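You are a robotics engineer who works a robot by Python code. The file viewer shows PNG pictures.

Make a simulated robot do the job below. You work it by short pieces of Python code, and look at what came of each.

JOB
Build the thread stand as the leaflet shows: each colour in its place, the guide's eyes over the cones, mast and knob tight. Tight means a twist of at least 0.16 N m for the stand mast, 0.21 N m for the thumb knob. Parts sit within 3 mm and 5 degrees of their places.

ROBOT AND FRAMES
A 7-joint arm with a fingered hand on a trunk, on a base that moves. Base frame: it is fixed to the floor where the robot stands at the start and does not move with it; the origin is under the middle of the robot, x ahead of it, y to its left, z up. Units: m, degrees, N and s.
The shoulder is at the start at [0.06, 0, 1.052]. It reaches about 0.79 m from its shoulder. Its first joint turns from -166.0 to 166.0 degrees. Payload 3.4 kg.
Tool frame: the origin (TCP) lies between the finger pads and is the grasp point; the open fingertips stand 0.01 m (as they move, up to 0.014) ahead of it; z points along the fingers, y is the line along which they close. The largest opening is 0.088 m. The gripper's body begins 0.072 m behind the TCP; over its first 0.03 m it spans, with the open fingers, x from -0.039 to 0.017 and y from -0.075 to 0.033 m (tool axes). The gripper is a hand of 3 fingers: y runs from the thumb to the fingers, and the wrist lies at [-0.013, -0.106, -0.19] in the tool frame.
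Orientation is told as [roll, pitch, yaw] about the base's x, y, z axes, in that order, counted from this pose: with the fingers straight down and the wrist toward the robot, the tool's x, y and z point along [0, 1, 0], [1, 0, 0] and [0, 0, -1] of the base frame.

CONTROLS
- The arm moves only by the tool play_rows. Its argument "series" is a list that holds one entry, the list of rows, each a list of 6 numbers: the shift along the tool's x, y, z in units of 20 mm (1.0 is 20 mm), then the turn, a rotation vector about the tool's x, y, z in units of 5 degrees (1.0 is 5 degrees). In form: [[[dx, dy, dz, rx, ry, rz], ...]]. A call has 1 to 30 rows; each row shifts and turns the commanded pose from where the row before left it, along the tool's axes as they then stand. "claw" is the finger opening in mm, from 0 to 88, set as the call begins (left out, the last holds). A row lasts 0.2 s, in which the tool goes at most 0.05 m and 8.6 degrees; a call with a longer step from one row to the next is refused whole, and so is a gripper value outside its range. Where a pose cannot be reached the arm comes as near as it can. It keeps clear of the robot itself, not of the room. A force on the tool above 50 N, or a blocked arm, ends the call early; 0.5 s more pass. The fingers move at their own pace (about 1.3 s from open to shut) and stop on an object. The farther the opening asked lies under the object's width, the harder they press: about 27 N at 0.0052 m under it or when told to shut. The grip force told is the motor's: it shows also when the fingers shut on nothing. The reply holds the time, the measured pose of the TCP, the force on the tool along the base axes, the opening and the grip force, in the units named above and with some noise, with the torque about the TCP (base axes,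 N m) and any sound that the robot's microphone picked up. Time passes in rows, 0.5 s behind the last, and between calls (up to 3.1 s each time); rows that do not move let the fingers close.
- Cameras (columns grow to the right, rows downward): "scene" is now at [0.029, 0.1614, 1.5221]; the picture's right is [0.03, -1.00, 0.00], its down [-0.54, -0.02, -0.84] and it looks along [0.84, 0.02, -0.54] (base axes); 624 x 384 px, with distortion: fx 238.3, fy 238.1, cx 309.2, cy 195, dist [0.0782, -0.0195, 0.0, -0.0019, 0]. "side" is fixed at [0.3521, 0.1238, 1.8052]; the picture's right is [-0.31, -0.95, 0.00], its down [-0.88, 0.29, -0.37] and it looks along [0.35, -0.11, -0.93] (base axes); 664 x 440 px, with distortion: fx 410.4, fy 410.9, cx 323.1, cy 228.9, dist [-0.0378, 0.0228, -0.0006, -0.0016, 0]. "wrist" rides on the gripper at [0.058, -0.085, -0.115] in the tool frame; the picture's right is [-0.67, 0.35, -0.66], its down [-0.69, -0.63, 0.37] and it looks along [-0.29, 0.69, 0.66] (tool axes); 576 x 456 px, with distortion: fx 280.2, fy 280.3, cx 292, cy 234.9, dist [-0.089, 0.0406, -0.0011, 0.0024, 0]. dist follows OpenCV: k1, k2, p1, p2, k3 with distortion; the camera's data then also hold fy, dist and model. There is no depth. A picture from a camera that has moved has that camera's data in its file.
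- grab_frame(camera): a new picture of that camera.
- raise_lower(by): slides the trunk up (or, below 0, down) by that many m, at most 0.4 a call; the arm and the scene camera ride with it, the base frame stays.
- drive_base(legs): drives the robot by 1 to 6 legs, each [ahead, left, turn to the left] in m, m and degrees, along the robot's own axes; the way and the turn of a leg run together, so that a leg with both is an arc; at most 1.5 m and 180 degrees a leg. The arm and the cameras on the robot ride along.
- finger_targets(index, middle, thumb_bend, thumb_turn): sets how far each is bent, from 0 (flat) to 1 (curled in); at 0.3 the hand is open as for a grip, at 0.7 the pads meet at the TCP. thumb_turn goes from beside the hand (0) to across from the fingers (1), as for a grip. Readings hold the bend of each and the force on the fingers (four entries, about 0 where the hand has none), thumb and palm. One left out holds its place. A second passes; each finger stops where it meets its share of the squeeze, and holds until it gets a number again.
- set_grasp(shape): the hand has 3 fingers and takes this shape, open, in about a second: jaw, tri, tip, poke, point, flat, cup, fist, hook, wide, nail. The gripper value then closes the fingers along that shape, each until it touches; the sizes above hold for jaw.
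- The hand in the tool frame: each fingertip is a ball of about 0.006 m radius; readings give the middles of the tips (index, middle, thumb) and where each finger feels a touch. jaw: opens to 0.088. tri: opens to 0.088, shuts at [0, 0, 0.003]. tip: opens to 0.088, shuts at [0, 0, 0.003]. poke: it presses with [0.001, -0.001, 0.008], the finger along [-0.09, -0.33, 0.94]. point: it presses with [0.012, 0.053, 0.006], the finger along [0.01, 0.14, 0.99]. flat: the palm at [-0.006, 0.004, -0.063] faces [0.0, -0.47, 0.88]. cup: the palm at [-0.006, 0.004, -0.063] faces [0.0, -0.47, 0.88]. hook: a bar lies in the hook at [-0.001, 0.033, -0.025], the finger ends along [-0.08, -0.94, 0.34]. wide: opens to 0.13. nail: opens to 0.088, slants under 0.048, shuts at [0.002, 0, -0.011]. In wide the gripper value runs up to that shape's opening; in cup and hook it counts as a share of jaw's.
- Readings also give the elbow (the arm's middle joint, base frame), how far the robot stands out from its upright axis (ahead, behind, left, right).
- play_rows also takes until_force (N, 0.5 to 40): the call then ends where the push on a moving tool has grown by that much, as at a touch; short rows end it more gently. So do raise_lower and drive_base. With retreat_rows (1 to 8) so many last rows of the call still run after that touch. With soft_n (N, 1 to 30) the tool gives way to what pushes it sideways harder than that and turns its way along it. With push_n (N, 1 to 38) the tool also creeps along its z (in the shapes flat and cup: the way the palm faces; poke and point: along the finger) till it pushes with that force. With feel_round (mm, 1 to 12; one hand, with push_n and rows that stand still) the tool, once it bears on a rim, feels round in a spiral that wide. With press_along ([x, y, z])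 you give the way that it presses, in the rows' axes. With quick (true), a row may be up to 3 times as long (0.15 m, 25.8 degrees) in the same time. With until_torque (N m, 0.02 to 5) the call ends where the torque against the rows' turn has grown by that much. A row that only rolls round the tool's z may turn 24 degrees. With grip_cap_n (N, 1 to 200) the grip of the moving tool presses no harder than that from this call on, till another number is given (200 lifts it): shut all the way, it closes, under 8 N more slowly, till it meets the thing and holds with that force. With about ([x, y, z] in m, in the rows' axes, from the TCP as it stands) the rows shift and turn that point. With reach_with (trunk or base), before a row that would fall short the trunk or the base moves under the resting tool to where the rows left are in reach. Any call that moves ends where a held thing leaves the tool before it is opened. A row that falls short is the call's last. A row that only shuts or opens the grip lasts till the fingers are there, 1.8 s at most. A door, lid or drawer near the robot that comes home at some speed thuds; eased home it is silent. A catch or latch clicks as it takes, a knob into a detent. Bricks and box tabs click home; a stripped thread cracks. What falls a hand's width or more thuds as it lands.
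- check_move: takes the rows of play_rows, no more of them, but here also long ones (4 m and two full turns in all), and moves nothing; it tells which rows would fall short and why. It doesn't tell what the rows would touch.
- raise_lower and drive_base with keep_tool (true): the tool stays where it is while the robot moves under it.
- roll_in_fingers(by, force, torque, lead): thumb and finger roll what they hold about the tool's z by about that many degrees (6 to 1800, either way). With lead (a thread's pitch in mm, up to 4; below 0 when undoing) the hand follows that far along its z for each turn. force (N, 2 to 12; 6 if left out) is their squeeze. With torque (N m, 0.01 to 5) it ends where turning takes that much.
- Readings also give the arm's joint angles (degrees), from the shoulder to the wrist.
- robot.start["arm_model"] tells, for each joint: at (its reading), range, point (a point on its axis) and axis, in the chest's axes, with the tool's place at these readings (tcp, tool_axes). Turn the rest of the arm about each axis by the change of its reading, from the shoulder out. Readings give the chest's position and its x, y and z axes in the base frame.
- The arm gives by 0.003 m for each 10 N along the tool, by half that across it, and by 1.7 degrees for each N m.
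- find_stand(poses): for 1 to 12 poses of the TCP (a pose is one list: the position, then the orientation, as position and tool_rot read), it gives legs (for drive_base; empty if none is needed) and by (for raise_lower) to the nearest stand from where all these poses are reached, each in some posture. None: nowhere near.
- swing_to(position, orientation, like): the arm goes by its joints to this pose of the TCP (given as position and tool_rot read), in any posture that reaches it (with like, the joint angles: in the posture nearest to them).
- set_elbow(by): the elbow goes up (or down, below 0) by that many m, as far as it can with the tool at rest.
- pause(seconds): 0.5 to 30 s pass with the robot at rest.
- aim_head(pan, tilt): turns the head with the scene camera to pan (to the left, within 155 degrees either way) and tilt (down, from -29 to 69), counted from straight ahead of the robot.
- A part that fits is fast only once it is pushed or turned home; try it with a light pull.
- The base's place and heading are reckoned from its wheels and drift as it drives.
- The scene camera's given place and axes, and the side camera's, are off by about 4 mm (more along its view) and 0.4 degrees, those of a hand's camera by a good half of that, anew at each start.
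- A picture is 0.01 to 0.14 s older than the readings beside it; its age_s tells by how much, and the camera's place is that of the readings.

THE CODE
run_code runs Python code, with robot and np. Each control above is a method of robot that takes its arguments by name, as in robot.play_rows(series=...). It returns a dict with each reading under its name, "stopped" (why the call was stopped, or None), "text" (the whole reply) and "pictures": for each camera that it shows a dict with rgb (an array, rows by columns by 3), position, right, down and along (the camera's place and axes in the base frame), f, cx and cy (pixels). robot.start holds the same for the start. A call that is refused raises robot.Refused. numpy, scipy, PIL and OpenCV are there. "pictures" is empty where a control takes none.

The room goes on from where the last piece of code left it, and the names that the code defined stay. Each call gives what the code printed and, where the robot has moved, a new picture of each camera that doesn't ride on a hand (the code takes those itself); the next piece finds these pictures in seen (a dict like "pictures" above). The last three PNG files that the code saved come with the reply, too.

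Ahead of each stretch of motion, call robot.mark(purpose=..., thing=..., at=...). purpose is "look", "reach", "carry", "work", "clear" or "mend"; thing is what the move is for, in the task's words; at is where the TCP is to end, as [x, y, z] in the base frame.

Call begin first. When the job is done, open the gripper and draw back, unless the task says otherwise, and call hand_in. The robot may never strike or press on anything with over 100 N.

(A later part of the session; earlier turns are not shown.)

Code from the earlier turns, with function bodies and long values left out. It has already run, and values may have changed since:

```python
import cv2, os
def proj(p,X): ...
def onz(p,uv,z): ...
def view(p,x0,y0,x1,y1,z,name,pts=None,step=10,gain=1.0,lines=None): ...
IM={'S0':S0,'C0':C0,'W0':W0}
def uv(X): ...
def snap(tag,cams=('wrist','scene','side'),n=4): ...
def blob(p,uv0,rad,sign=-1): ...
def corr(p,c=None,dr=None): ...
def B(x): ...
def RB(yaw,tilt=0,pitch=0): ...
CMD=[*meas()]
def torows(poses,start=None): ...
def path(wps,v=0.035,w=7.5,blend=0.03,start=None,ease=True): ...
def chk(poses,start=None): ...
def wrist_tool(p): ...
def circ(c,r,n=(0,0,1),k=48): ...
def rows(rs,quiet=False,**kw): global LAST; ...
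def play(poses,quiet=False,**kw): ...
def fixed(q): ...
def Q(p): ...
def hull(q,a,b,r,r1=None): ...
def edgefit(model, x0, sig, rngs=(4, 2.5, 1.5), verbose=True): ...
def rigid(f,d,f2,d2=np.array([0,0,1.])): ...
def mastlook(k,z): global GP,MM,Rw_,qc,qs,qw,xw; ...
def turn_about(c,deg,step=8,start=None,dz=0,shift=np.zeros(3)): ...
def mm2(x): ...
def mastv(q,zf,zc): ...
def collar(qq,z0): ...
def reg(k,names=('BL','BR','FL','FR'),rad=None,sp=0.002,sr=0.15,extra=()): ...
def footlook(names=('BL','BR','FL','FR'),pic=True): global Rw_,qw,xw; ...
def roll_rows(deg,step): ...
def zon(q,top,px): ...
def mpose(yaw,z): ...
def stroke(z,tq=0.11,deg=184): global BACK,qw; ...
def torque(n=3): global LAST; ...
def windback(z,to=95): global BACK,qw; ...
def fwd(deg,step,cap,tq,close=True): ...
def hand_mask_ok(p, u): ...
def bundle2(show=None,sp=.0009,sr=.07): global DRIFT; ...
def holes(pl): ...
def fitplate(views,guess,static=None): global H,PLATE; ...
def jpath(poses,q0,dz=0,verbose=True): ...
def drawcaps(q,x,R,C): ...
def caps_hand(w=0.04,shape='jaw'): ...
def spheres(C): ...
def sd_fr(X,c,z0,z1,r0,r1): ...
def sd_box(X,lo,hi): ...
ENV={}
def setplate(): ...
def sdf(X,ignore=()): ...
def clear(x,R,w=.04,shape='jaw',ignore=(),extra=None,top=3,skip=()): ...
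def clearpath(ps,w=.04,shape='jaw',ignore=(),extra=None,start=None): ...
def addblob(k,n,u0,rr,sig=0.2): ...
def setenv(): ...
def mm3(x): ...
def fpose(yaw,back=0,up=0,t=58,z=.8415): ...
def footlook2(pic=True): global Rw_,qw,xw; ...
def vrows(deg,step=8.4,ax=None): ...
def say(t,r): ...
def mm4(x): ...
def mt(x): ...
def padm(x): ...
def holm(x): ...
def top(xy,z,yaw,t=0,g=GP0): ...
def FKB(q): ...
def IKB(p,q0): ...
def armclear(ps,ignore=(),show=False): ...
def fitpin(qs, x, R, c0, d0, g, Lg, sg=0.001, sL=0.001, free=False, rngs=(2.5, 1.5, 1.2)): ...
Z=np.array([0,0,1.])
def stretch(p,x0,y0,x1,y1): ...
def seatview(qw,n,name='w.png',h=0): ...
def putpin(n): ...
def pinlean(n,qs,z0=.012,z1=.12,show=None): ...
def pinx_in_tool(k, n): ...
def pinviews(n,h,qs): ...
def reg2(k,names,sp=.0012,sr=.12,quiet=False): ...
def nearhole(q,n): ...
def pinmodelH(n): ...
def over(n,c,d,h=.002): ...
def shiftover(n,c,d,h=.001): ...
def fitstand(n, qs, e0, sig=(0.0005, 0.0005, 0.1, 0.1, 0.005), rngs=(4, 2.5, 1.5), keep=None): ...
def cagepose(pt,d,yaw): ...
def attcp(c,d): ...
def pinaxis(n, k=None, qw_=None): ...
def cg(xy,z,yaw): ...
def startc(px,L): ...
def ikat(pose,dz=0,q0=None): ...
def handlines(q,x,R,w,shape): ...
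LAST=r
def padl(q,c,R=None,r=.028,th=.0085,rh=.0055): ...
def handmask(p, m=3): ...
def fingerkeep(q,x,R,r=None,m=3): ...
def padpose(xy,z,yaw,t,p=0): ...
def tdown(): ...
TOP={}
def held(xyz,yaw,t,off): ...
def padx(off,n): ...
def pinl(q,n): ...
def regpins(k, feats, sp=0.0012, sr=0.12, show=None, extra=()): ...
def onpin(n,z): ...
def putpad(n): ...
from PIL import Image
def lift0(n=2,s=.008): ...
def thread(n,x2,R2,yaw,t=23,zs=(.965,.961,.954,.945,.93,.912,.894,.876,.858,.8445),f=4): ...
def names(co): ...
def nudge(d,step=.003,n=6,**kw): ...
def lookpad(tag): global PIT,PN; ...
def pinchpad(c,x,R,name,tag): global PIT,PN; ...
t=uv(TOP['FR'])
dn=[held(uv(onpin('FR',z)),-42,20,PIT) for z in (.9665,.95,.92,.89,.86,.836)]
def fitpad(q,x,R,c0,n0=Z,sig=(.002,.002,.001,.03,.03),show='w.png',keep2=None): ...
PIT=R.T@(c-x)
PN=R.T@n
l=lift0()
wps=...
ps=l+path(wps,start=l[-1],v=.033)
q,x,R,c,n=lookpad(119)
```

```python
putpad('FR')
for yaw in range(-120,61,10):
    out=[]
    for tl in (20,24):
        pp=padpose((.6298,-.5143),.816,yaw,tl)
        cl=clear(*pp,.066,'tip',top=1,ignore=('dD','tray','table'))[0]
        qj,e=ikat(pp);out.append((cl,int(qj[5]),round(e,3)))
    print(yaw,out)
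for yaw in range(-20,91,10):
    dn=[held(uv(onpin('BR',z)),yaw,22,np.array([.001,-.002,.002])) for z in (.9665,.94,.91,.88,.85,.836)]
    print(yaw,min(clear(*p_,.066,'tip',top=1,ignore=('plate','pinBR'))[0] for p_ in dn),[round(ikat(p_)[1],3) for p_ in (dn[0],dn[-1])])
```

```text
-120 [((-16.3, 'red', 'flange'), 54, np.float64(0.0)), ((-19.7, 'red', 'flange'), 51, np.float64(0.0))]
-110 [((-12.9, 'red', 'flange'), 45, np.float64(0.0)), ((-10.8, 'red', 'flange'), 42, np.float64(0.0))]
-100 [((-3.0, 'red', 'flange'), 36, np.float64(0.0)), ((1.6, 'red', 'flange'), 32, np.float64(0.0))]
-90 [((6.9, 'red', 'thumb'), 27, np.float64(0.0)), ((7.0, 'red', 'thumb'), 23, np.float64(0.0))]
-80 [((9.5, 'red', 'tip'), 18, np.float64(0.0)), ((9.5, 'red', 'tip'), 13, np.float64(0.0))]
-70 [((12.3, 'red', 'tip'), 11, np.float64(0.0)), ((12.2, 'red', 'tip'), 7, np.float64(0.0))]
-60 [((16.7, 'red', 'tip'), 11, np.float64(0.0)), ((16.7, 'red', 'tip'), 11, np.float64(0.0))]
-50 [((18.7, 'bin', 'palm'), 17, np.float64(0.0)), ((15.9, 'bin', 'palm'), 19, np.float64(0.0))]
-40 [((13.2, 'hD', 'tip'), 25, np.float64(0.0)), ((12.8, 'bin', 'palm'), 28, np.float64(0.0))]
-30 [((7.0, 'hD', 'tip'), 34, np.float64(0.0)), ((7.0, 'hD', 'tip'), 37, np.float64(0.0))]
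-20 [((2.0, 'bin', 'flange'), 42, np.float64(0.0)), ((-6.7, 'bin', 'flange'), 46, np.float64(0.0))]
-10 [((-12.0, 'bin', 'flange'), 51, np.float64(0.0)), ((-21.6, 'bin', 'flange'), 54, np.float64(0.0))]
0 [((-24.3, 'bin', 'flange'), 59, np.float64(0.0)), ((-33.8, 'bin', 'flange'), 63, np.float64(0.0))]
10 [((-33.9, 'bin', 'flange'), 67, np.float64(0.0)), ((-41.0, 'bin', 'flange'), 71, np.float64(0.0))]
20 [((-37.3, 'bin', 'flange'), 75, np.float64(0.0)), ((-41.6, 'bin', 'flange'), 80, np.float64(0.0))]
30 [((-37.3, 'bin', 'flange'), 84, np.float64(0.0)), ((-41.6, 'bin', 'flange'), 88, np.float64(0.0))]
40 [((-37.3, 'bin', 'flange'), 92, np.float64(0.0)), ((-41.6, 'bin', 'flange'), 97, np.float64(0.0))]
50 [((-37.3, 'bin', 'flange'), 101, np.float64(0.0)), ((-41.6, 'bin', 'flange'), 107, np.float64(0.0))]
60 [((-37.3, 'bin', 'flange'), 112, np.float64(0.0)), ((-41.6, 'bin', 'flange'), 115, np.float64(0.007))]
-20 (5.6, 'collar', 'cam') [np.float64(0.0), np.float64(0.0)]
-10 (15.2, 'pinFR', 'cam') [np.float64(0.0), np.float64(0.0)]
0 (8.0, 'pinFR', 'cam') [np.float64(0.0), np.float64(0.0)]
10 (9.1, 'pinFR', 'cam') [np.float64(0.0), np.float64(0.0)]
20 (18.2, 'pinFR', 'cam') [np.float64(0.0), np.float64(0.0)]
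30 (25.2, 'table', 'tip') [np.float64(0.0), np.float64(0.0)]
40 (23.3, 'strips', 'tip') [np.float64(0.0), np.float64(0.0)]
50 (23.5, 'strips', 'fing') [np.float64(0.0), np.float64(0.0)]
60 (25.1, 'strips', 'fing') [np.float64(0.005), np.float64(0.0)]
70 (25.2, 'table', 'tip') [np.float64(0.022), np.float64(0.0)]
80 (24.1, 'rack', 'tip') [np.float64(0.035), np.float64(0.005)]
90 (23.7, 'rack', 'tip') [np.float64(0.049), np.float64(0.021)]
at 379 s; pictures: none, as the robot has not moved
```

```python
xa,Ra=CMD
hov=padpose((.6298,-.5143),.823,-43,21)
wps=[(xa+B([-.004,-.004,.05]),Ra),(xa+B([-.014,-.02,.14]),RB(-42,21)),padpose((.632,-.30),.985,-43,21),padpose((.630,-.495),.98,-43,21),padpose((.6298,-.5143),.89,-43,21),hov]
ps=path(wps,v=.038)
clearpath(ps,.066,'tip',ignore=('plate','padFR','dD','tray','table'));armclear(ps);chk(ps)
jpath(ps,LAST['joint angles']);
```

```text
clearance [(8.9, 'pinFR', 'mid', 0), (15.9, 'hD', 'tip', 17), (16.0, 'bin', 'palm', 16), (27.3, 'red', 'tip', 17), (31.9, 'black', 'palm', 0)]
forearm [(59, 'bin', 17), (102, 'red', 17), (156, 'table', 17)] j6 25.0 46.0 end [ 48.  12.   1. 114.  51.  25. -38.] maxstep 12.0
18 every row is in reach
fingertips at the last pose, as now bent (base frame): [[0.811, -0.22, 0.822], [0.774, -0.235, 0.866], [0.749, -0.199, 0.822]]
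    [ 0.647 -0.178  0.854] [-22.  -9.  -6. 131. -48.  30. 101.] 0.0
    [ 0.644 -0.182  0.889] [-18. -13.  -3. 128. -39.  35.  90.] 0.0
    [ 0.641 -0.187  0.924] [-16. -17.  -2. 125. -33.  40.  83.] 0.0
    [ 0.637 -0.195  0.958] [-15. -19.  -2. 121. -29.  44.  76.] 0.0
    [ 0.634 -0.216  0.977] [-11. -21.  -3. 119. -25.  46.  69.] 0.0
    [ 0.633 -0.25   0.982] [ -6. -22.  -5. 119. -20.  44.  60.] 0.0
    [ 0.632 -0.286  0.985] [  0. -22.  -6. 118. -14.  43.  50.] 0.0
    [ 0.631 -0.321  0.986] [  7. -20.  -7. 116.  -7.  42.  39.] 0.0
    [ 0.631 -0.357  0.985] [ 15. -18.  -7. 114.   1.  41.  28.] 0.0
    [ 0.63  -0.393  0.984] [ 23. -14.  -6. 112.   9.  42.  16.] 0.0
    [ 0.63  -0.428  0.983] [ 31. -10.  -5. 108.  16.  43.   7.] 0.0
    [ 0.63  -0.464  0.983] [ 38.  -5.  -3. 103.  22.  45.  -1.] 0.0
    [ 0.629 -0.491  0.972] [ 43.  -1.  -2. 101.  25.  44.  -7.] 0.0
    [ 0.629 -0.504  0.943] [ 45.   2.  -1. 103.  29.  41. -12.] 0.0
    [ 0.629 -0.511  0.908] [ 47.   4.  -0. 107.  34.  36. -18.] 0.0
    [ 0.629 -0.515  0.873] [ 47.   7.   0. 110.  40.  31. -26.] 0.0
    [ 0.629 -0.515  0.837] [ 48.  10.   1. 113.  47.  26. -35.] 0.0
    [ 0.629 -0.515  0.825] [ 48.  12.   1. 114.  51.  25. -38.] 0.0
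at 379 s; pictures: scene, side
```

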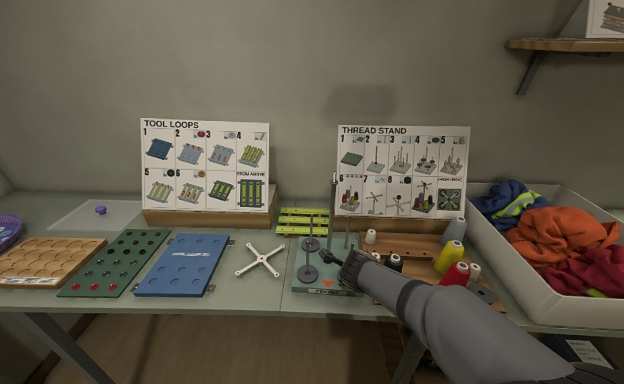

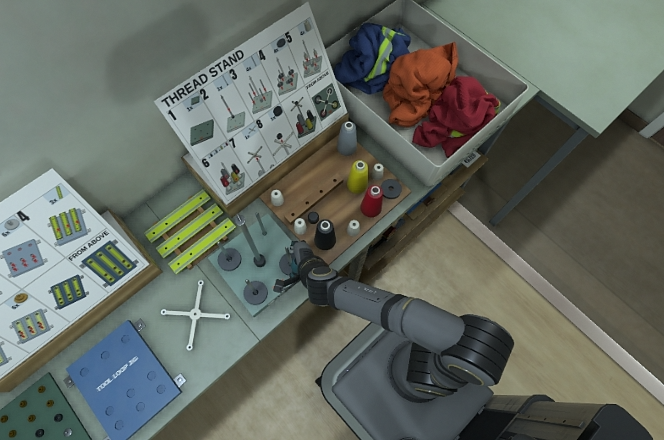

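```python
snap(120,('scene','side'))
L=[np.linspace(B([.53,-.585,.94]),B([1.05,-.585,.94]),20),np.linspace(B([.53,-.585,.94]),B([.53,-1.,.94]),20),np.linspace(B([.53,-.585,.803]),B([1.05,-.585,.803]),20),np.linspace(B([.53,-.585,.803]),B([.53,-.585,.94]),5)]
qs_=fixed(corr(IM['S120']));qc_=fixed(corr(IM['C120']))
view(qs_,300,20,540,240,4,'s.png',lines=[proj(qs_,l_) for l_ in L],step=20,gain=1.3)
view(qc_,420,160,624,350,4,'c.png',lines=[proj(qc_,l_) for l_ in L],step=20,gain=1.3);
```

```text
at 379 s; pictures: s.png, c.png
```

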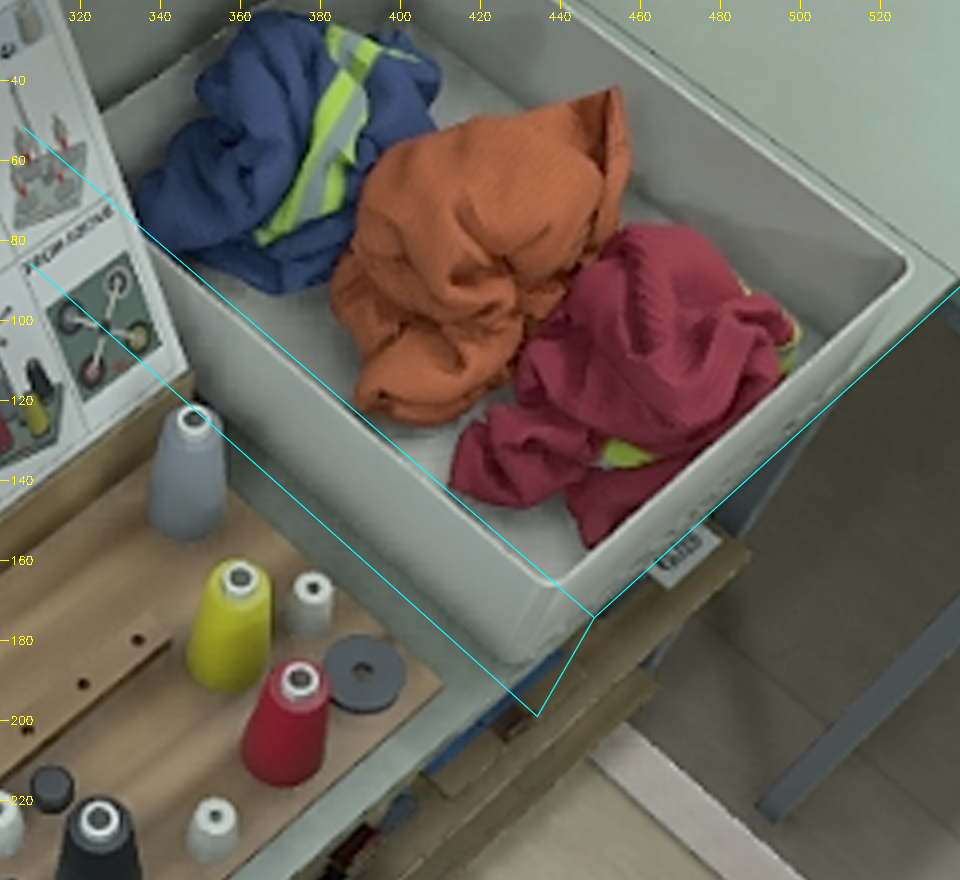

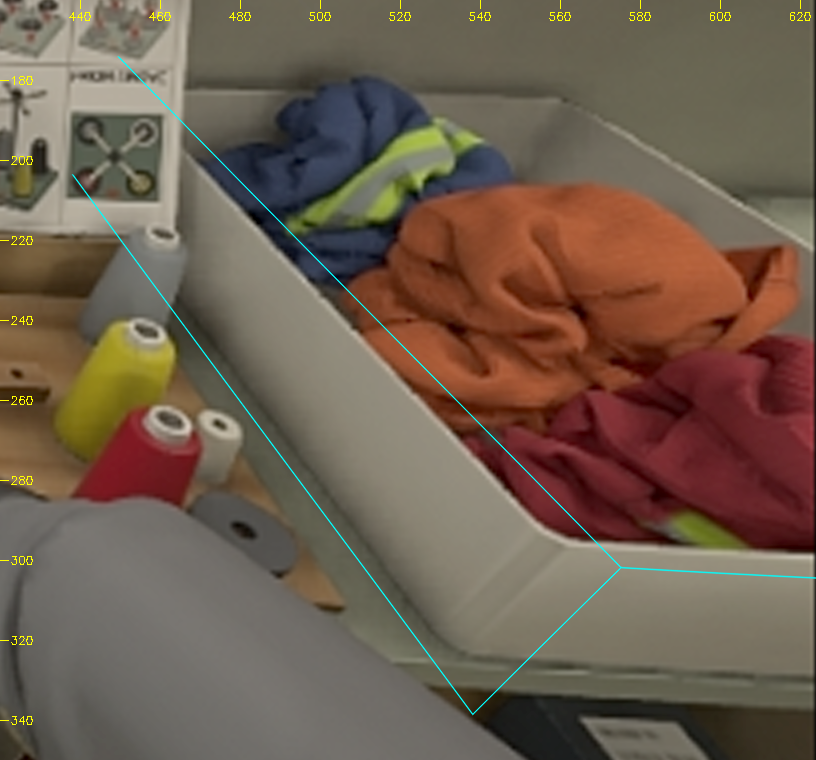

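```python
robot.mark(purpose='reach',thing='fourth felt pad',at=[float(v) for v in hov[0]])
r=rows([[0]*6]+torows(ps),claw=66)
snap(121)
q=fixed(corr(IM['W121']));x,R=wrist_tool(IM['W121'])
c,n=fitpad(q,x,R,B([.6298,-.5143,.816]),sig=(.002,.002,.001,.01,.01),show='p.png')
Image.fromarray(q['rgb']).resize((864,684),Image.LANCZOS).save('w.png')
```

```text
t 385.1 uv [ 0.6284 -0.5139  0.824 ] rot [ 21.2  -0.1 -43.1] F [-0.4 -1.2 -0.1] T [-0.005  0.013  0.02 ] w 0.0642 gf 0.1 ff [0.0, 0.0, 0.1, 0.1, 0.0, 0.0] q [-67.9, -34.9, -102.4, 114.4, -39.5, 21.4, 33.7] stopped: None
   | joints allow a turn about the tool's z of: [140.0, -140.0]
    cam [ 0.6279 -0.514   0.8243] [ 21.04   0.01 -43.02]    fk [ 0.6275 -0.5138  0.824 ] [ 21.13   0.05 -42.97]    fused [ 0.628  -0.5139  0.8241] [ 21.12  -0.01 -43.03]
pad top centre [ 0.6298 -0.515   0.8167] tilt [-1.5  0.2] in tool [-0.0021  0.002   0.0072] [ 0.345 -0.022 -0.938] [151, 71]
at 385 s; pictures: scene, side, p.png, w.png
```

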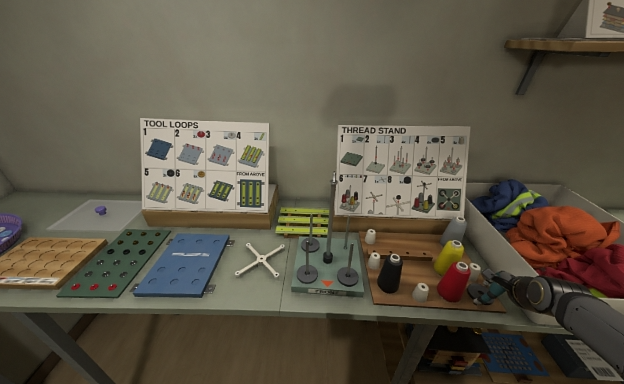

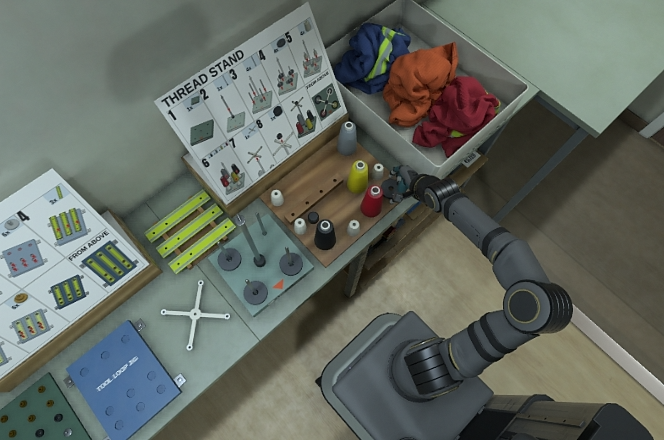

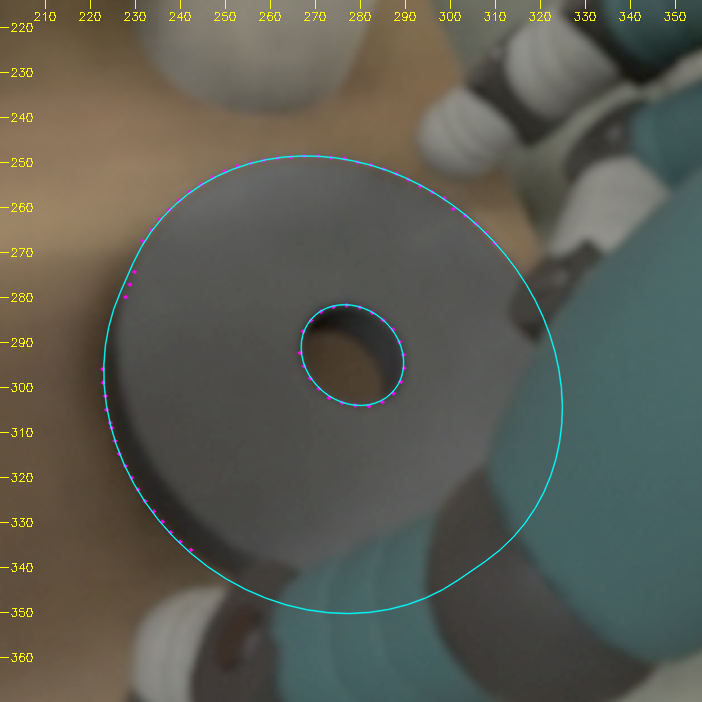

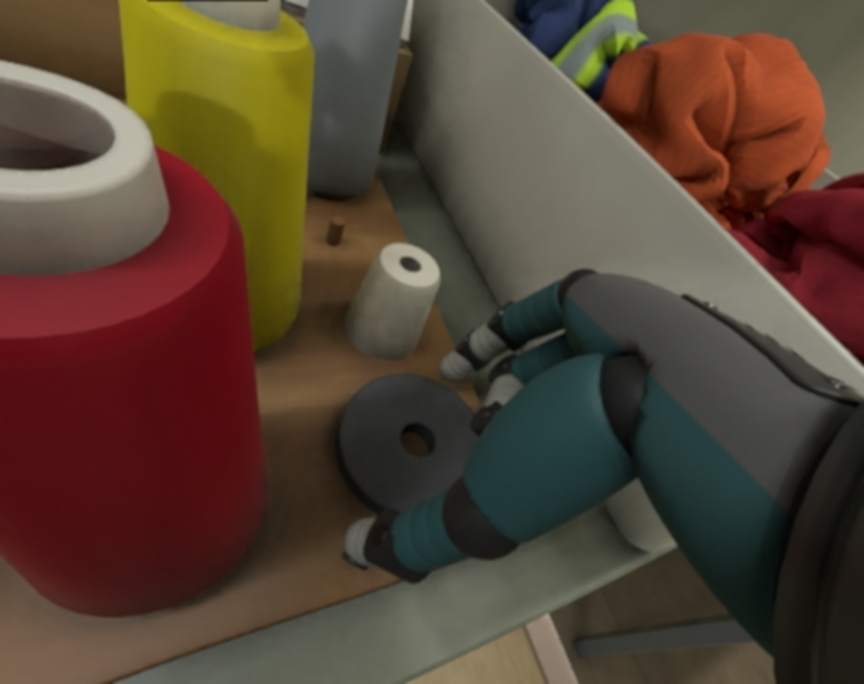

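```python
print('peg',uv(onz(q,[335/1.5,242/1.5],.808)))
res=pinchpad(c,x,R,'fourth felt pad',122)
ENV.pop('dD',None)
t=uv(TOP['BR'])
l=lift0()
wps=[held([.631,-.512,.95],-42,21,PIT),held([.66,-.44,.99],-25,21,PIT),held([.745,-.25,.99],18,21,PIT),held([.755,-.205,.983],25,21,PIT),held([t[0],t[1],.9665],26,21,PIT)]
ps=l+path(wps,start=l[-1],v=.035)
clearpath(ps,.055,'tip',extra=padx(PIT,PN));armclear(ps);chk(ps)
dn=[held(uv(onpin('BR',z)),26,21,PIT) for z in (.9665,.95,.92,.89,.86,.836)]
clearpath(dn,.066,'tip',ignore=('plate',),start=dn[0]);armclear(ps+dn);print(LAST['elbow'] if 'elbow' in LAST else LAST.keys())
```

```text
peg [ 0.7457 -0.5111  0.808 ]
corr [ 0.0012 -0.0016  0.    ]
t 386.6 uv [ 0.6301 -0.5169  0.818 ] rot [ 21.2   0.  -43.1] F [-0.6  0.3 -0.1] T [0.039 0.037 0.05 ] w 0.0641 gf 0.0 ff [0.0, 0.0, 0.1, 0.0, 0.5, 0.0] q [-69.7, -35.4, -104.5, 113.9, -40.1, 20.7, 33.9] stopped: stopped in row 5: the force on the tool changed by as much as was asked; the commanded pose now lies on the row's line, as far along as the tool got
   | touch: [-, -, [-0.0038, -0.0437, 0.0091]]
   | joints allow a turn about the tool's z of: [140.0, -140.0]
   | stopped in row 5: the force on the tool changed by as much as was asked; the commanded pose now lies on the row's line, as far along as the tool got
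    cam [ 0.6296 -0.5171  0.8174] [ 21.14   0.02 -42.92]    fk [ 0.6293 -0.5166  0.8177] [ 21.14   0.14 -43.04]    fused [ 0.6297 -0.5168  0.8177] [ 21.16   0.06 -43.02]
    aim [ 0.6292 -0.5156  0.812 ]
t 389.1 uv [ 0.6296 -0.5169  0.8181] rot [ 21.2  -0.1 -43.1] F [-0.2  0.3  1.8] T [ 0.031  0.019 -0.02 ] w 0.0511 gf 5.0 ff [5.7, 0.1, 0.1, 0.0, 5.5, 0.0] q [-69.5, -35.4, -104.5, 114.0, -40.1, 20.5, 33.9] stopped: None
   | mean force: [0.13, 0.02, 2.69]
   | touch: [[0.0, 0.0286, 0.0053], -, [-0.0003, -0.0317, 0.0042]]
   | joints allow a turn about the tool's z of: [140.0, -140.0]
    cam [ 0.6309 -0.5172  0.8181] [ 21.14  -0.13 -42.92]    fk [ 0.6286 -0.5174  0.8176] [ 21.22   0.04 -43.18]    fused [ 0.6297 -0.5172  0.818 ] [ 21.19  -0.07 -43.07]
pad top centre [ 0.6295 -0.5141  0.8165] tilt [-2.   0.7] in tool [ 0.0007 -0.0031  0.002 ] [ 0.347 -0.032 -0.937] [131, 75]
clearance [(3.5, 'tray', 'pad', 0), (7.5, 'table', 'pad', 0), (13.8, 'bin', 'palm', 0), (14.3, 'pinBR', 'pad', 16), (16.8, 'hD', 'pad', 0)]
forearm [(67, 'red', 17), (92, 'black', 17), (104, 'hC', 17)] j6 43.0 98.0 end [-144.  -84.  -44.   69.  -91.   94.   15.] maxstep 39.0
18 every row is in reach
fingertips at the last pose, as now bent (base frame): [[0.785, 0.178, 0.963], [0.784, 0.136, 1.007], [0.743, 0.128, 0.964]]
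clearance [(7.5, 'pinBR', 'mid', 5), (23.6, 'pinFR', 'cam', 5), (25.3, 'table', 'tip', 5), (25.8, 'strips', 'tip', 5), (29.9, 'leaflet', 'fing', 5)]
forearm [(42, 'red', 23), (45, 'black', 23), (94, 'hC', 23)] j6 43.0 98.0 end [-126.  -84.  -74.   87.  -75.   66.   13.] maxstep 39.0
[0.37, -0.2701, 1.1115]
at 389 s; pictures: scene, side, p.png
```

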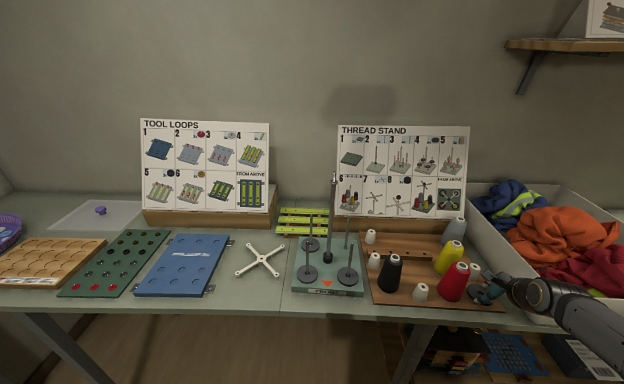

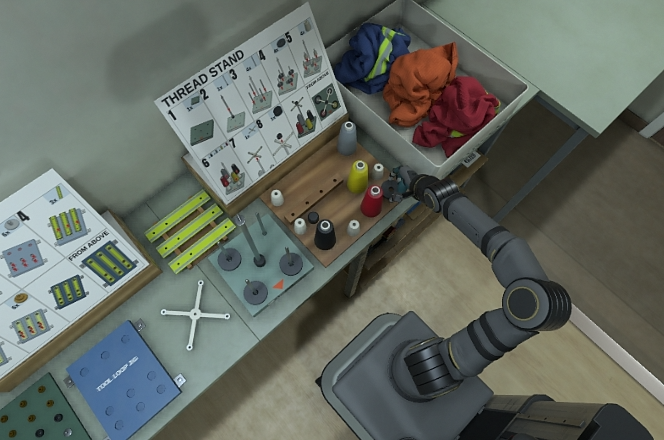

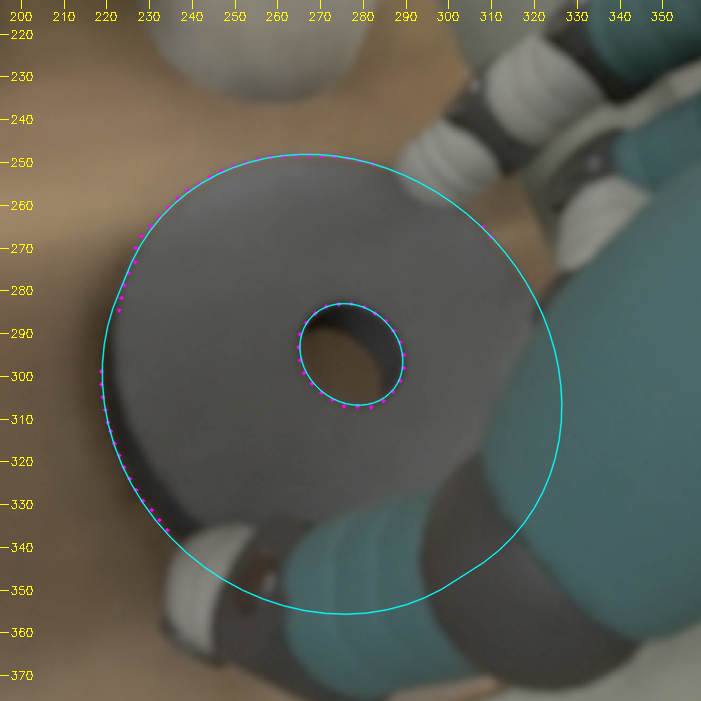

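```python
ENV['peg']=('fr',[.7457,-.5111],.807,.822,.004,.004)
robot.mark(purpose='carry',thing='fourth felt pad to the back-right pin',at=[float(v) for v in dn[-1][0]])
r=play(ps)
q,x,R,c,n=lookpad(123)
print('pin',uv(TOP['BR']),uv(np.array(r['elbow'])));armclear(dn)
view(q,0,0,576,456,2,'w.png',step=20,gain=1.3,lines=sum([pinl(q,k) for k in ('FL','FR','BL','BR')],[]));
```

```text
t 393.3 uv [ 0.7633 -0.1732  0.9662] rot [20.9  0.4 25.9] F [ 0.4 -0.6 -0.1] T [-0.005  0.013 -0.03 ] w 0.0507 gf 4.9 ff [4.6, 0.1, 0.0, 0.0, 4.6, 0.1] q [-130.1, -51.5, -94.0, 68.4, -30.6, 64.6, -1.0] stopped: None
   | touch: [[-0.0002, 0.0264, 0.0035], -, [0.0012, -0.0297, 0.003]]
   | joints allow a turn about the tool's z of: [80.0, -50.0]
    cam [ 0.7639 -0.1731  0.9661] [20.93  0.13 26.02]    fk [ 0.7631 -0.1736  0.9664] [20.97  0.25 25.86]    fused [ 0.7634 -0.1733  0.9662] [20.93  0.26 25.92]
    aim [ 0.7613 -0.1759  0.9681]
pad top centre [ 0.761  -0.173   0.9642] tilt [ 0.3 -0.7] in tool [ 0.0006 -0.0026  0.0022] [ 0.344 -0.003 -0.939] [140, 69]
pin [ 0.7579 -0.1761  0.9525] [ 0.4116 -0.372   1.0634]
forearm [(42, 'red', 5), (45, 'black', 5), (94, 'hC', 5)] j6 66.0 90.0 end [-126.  -84.  -74.   87.  -75.   66.   13.] maxstep 55.0
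at 393 s; pictures: scene, side, p.png, w.png
```

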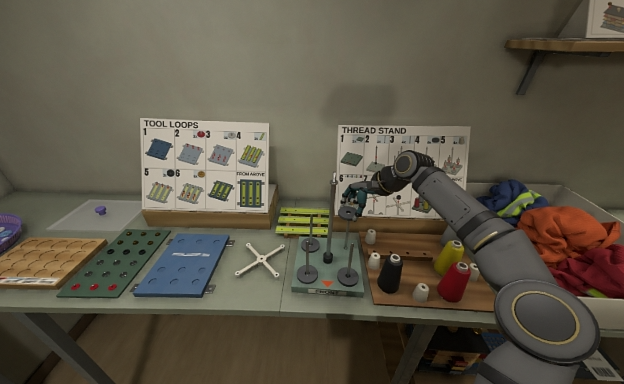

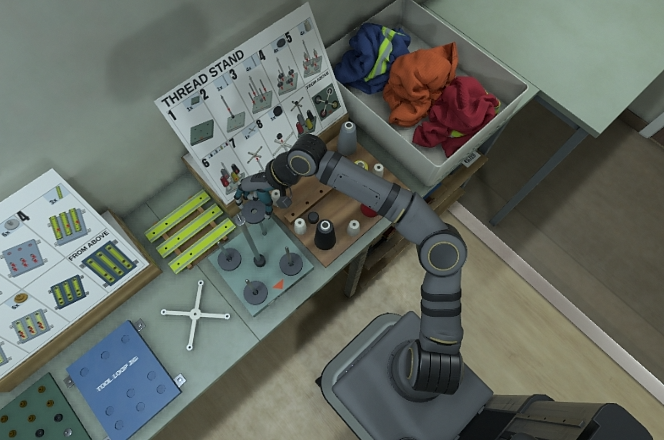

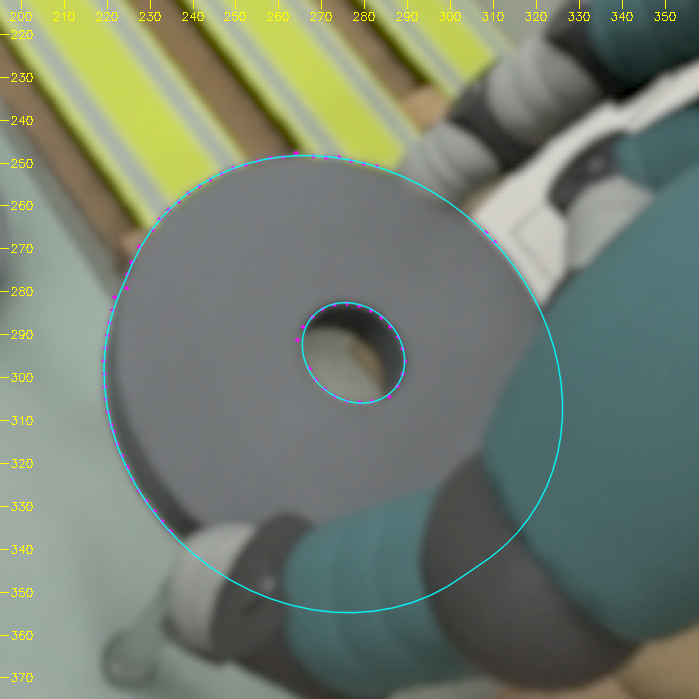

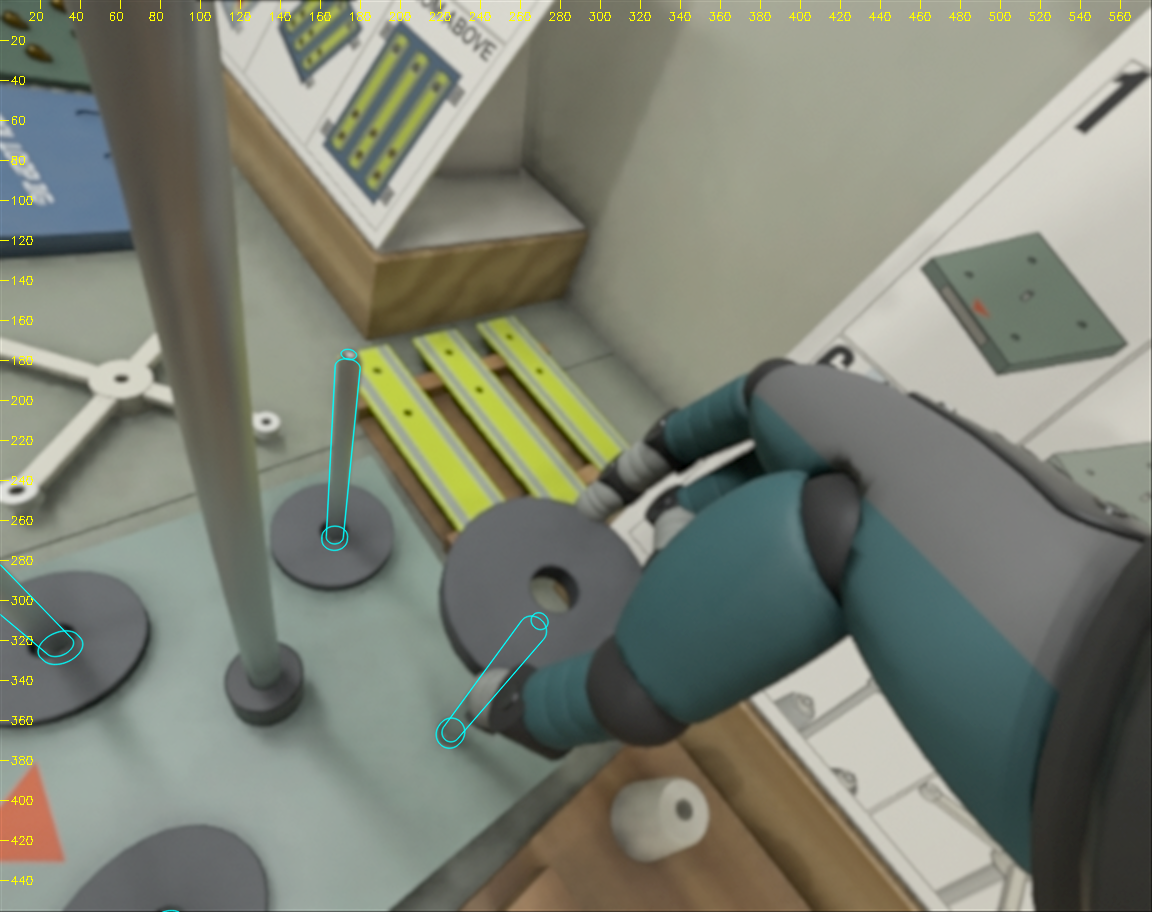

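```python
def thread(n,x2,R2,yaw,t=23,zs=(.965,.961,.954,.945,.93,.912,.894,.876,.858,.8445),f=4,back=.35,off=None):
    off=PIT if off is None else off
    R_=RB(yaw,t);e=x2+R2@off-TOP[n];e[2]=0
    ps=[(onpin(n,z)-R_@off+e*back*min(1,.4+i/5),R_) for i,z in enumerate(zs)]
    return rows(torows(ps,(x2,R2)),until_force=f)
r=thread('BR',x,R,26,21,zs=(.9635,.961,.955,.946,.932,.914,.896,.878,.86,.8445))
q,x,R,c,n=lookpad(124)
print(uv(onpin('BR',.84)),uv(np.array(r['elbow'])))
view(q,100,100,450,420,3,'w.png',step=20,gain=1.3,lines=sum([pinl(q,k) for k in ('FL','FR','BL','BR')],[]));
```

```text
t 398.9 uv [ 0.7576 -0.1757  0.8463] rot [21.   0.3 25.7] F [ 0.4  0.2 -0.6] T [ 0.036  0.006 -0.01 ] w 0.0507 gf 4.3 ff [4.9, 0.1, 0.0, 0.1, 4.9, 0.1] q [-124.0, -58.4, -99.6, 86.4, -34.9, 47.3, -2.7] stopped: None
   | touch: [[-0.0012, 0.0264, 0.0036], -, [-0.0001, -0.0303, 0.0025]]
   | joints allow a turn about the tool's z of: [110.0, -70.0]
    cam [ 0.7583 -0.1766  0.8467] [20.99  0.24 25.9 ]    fk [ 0.7583 -0.1772  0.8464] [21.04  0.22 25.87]    fused [ 0.7581 -0.1765  0.8465] [21.01  0.25 25.82]
pad top centre [ 0.7556 -0.1776  0.8447] tilt [-1.4 -0.4] in tool [-0.0004 -0.0028  0.0021] [ 0.361 -0.029 -0.932] [131, 60]
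[ 0.757  -0.1768  0.84  ] [ 0.405  -0.4051  1.0357]
code3:44: RuntimeWarning: invalid value encountered in cast
  q=np.round((np.array(L)-[x0,y0])*z*16).astype(np.int32)
at 399 s; pictures: scene, side, p.png, w.png
```

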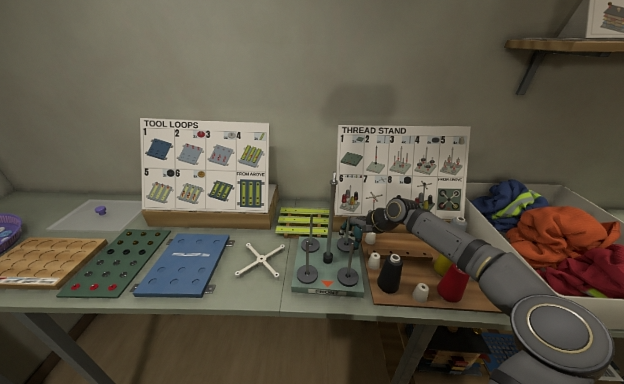

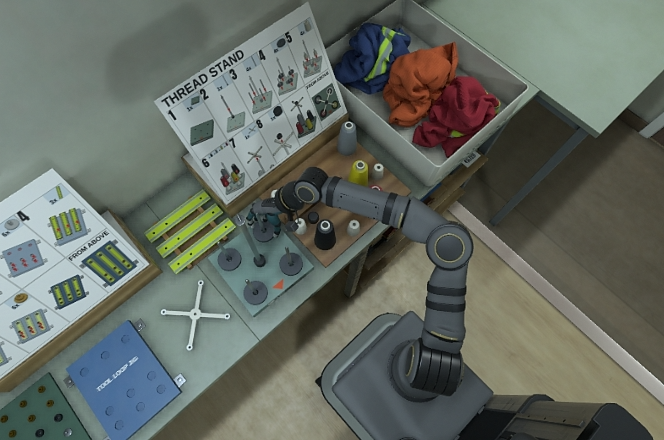

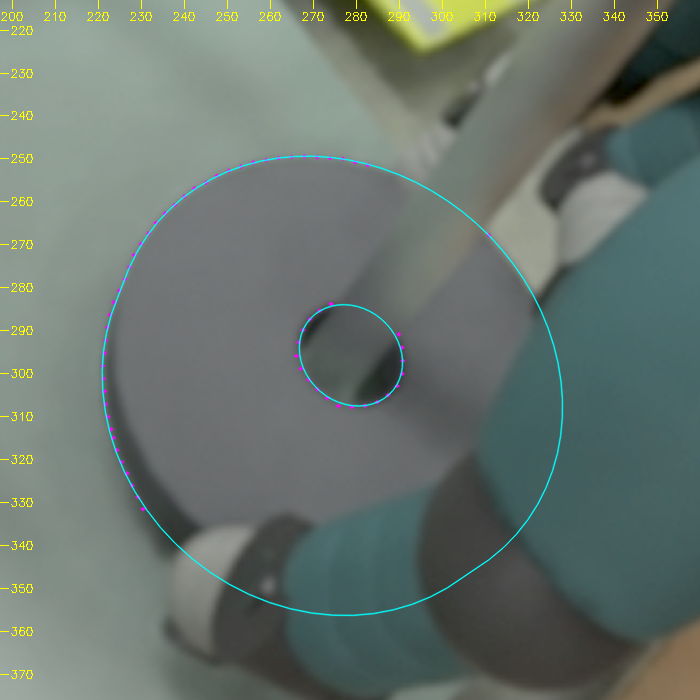

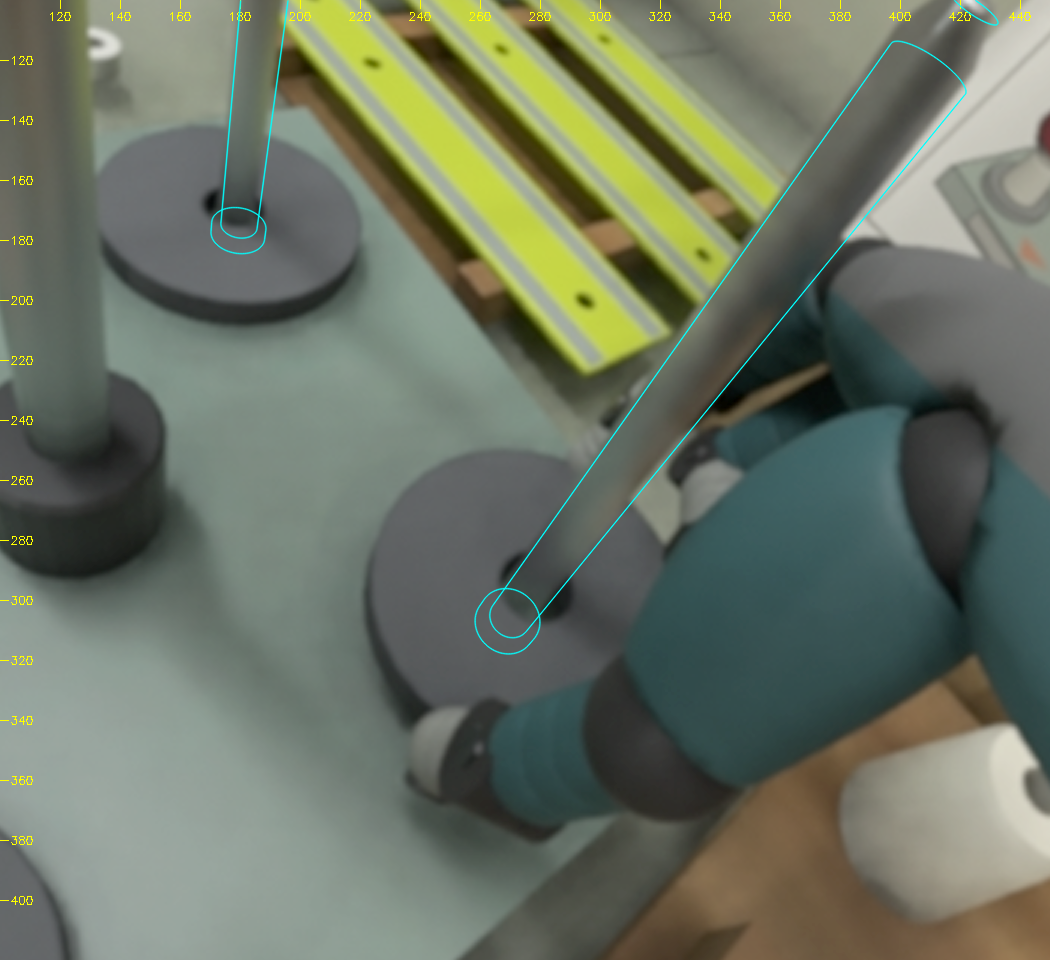

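```python
r=nudge([.0008,.0008,0],step=.0029,n=6,until_force=4)
q,x,R,c,n=lookpad(125)
```

```text
t 400.7 uv [ 0.7617 -0.1761  0.8359] rot [21.   0.3 25.7] F [-0.6  0.2 -0.3] T [ 0.009 -0.004  0.01 ] w 0.0503 gf 4.7 ff [4.3, 0.1, 0.0, 0.0, 5.4, 0.0] q [-124.6, -59.1, -100.6, 86.5, -35.4, 46.4, -2.9] stopped: stopped in row 6: the force on the tool changed by as much as was asked; the commanded pose now lies on the row's line, as far along as the tool got
   | touch: [[-0.001, 0.0247, 0.0026], -, [0.001, -0.0308, 0.0025]]
   | joints allow a turn about the tool's z of: [110.0, -70.0]
   | stopped in row 6: the force on the tool changed by as much as was asked; the commanded pose now lies on the row's line, as far along as the tool got
    cam [ 0.762  -0.1765  0.8361] [20.9   0.35 25.9 ]    fk [ 0.76   -0.1766  0.8371] [20.96  0.32 25.9 ]    fused [ 0.7612 -0.1764  0.8363] [20.95  0.32 25.83]
    aim [ 0.7589 -0.1757  0.8311]
pad top centre [ 0.7583 -0.1771  0.834 ] tilt [ 1.7 -3.6] in tool [ 0.0003 -0.0036  0.0023] [ 0.291 -0.006 -0.957] [143, 61]
at 401 s; pictures: scene, side, p.png
```

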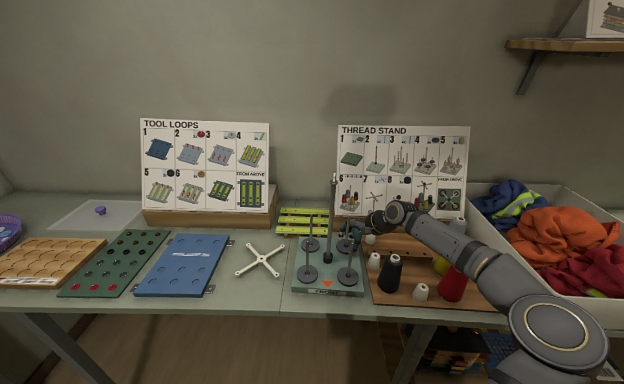

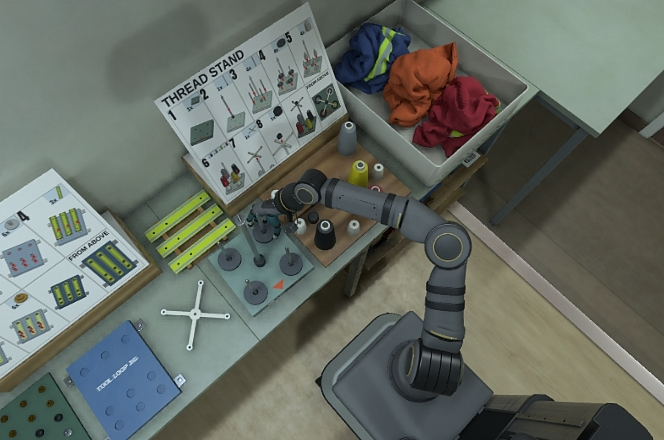

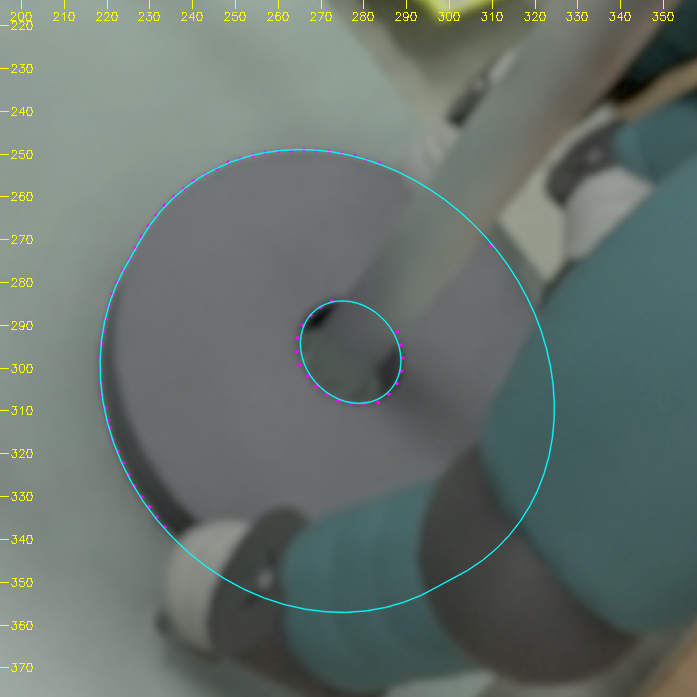

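```python
putpad('BR')
def holdl(q,c,n,rb,rt,h,rh):
    return [hull(q,c-n*h,c,rb,rt),proj(q,circ(c,rt-.0003,n)),proj(q,circ(c,rh,n))]
outs=[]
for k,nm in [('W121','hD'),('W115','hC'),('W117','hA'),('W118','hA'),('W123','hA')]:
    q=fixed(corr(IM[k]));x,R=wrist_tool(IM[k]);kp=fingerkeep(q,x,R)
    c0=B([*ENV[nm][1][:2],.8475])
    u=blob(IM[k],proj(q,c0)[0],7) if k!='W115' else np.array([388,398.])
    c0=onz(q,u,.8475)
    def model(e):
        c=c0+[e[0],e[1],e[4]];L=holdl(q,c,Z,.0168+e[2],.0128+e[3],.0397+e[4],.0045+e[5]);return [(q,l_,kp,1) for l_ in L]
    e,E=edgefit(model,np.zeros(6),np.array([.002,.002,.002,.002,.002,.001]),rngs=(3,2,1.2),verbose=False)
    print(k,nm,uv(c0+[e[0],e[1],e[4]]),'rb %.4f rt %.4f h %.4f rh %.4f'%(.0168+e[2],.0128+e[3],.0397+e[4],.0045+e[5]),[len(a) for a in E])
    uc=proj(q,c0-Z*.018)[0];hh=.035/np.linalg.norm(c0-q['position'])*280
    im=view(q,uc[0]-hh,uc[1]-hh,uc[0]+hh,uc[1]+hh,200/hh,None,lines=[m[1] for m in model(e)],gain=1.2,step=20)
    outs.append(cv2.resize(im,(400,400)))
outs.append(np.zeros((400,400,3),np.uint8))
Image.fromarray(np.vstack([np.hstack(outs[:3]),np.hstack(outs[3:6])])).save('w.png')
```

```text
W121 hD [ 0.6887 -0.5208  0.8472] rb 0.0176 rt 0.0125 h 0.0394 rh 0.0042 [209, 108, 37]
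W115 hC [ 0.6161 -0.3555  0.8475] rb 0.0175 rt 0.0121 h 0.0397 rh 0.0043 [95, 121, 66]
W117 hA [ 0.8239 -0.2808  0.8481] rb 0.0190 rt 0.0093 h 0.0403 rh 0.0047 [20, 16, 8]
W118 hA [ 0.8264 -0.28    0.8478] rb 0.0199 rt 0.0107 h 0.0400 rh 0.0103 [21, 18, 19]
W123 hA [ 0.8142 -0.2657  0.847 ] rb 0.0171 rt 0.0128 h 0.0392 rh 0.0041 [106, 61, 29]
at 401 s; pictures: w.png
```

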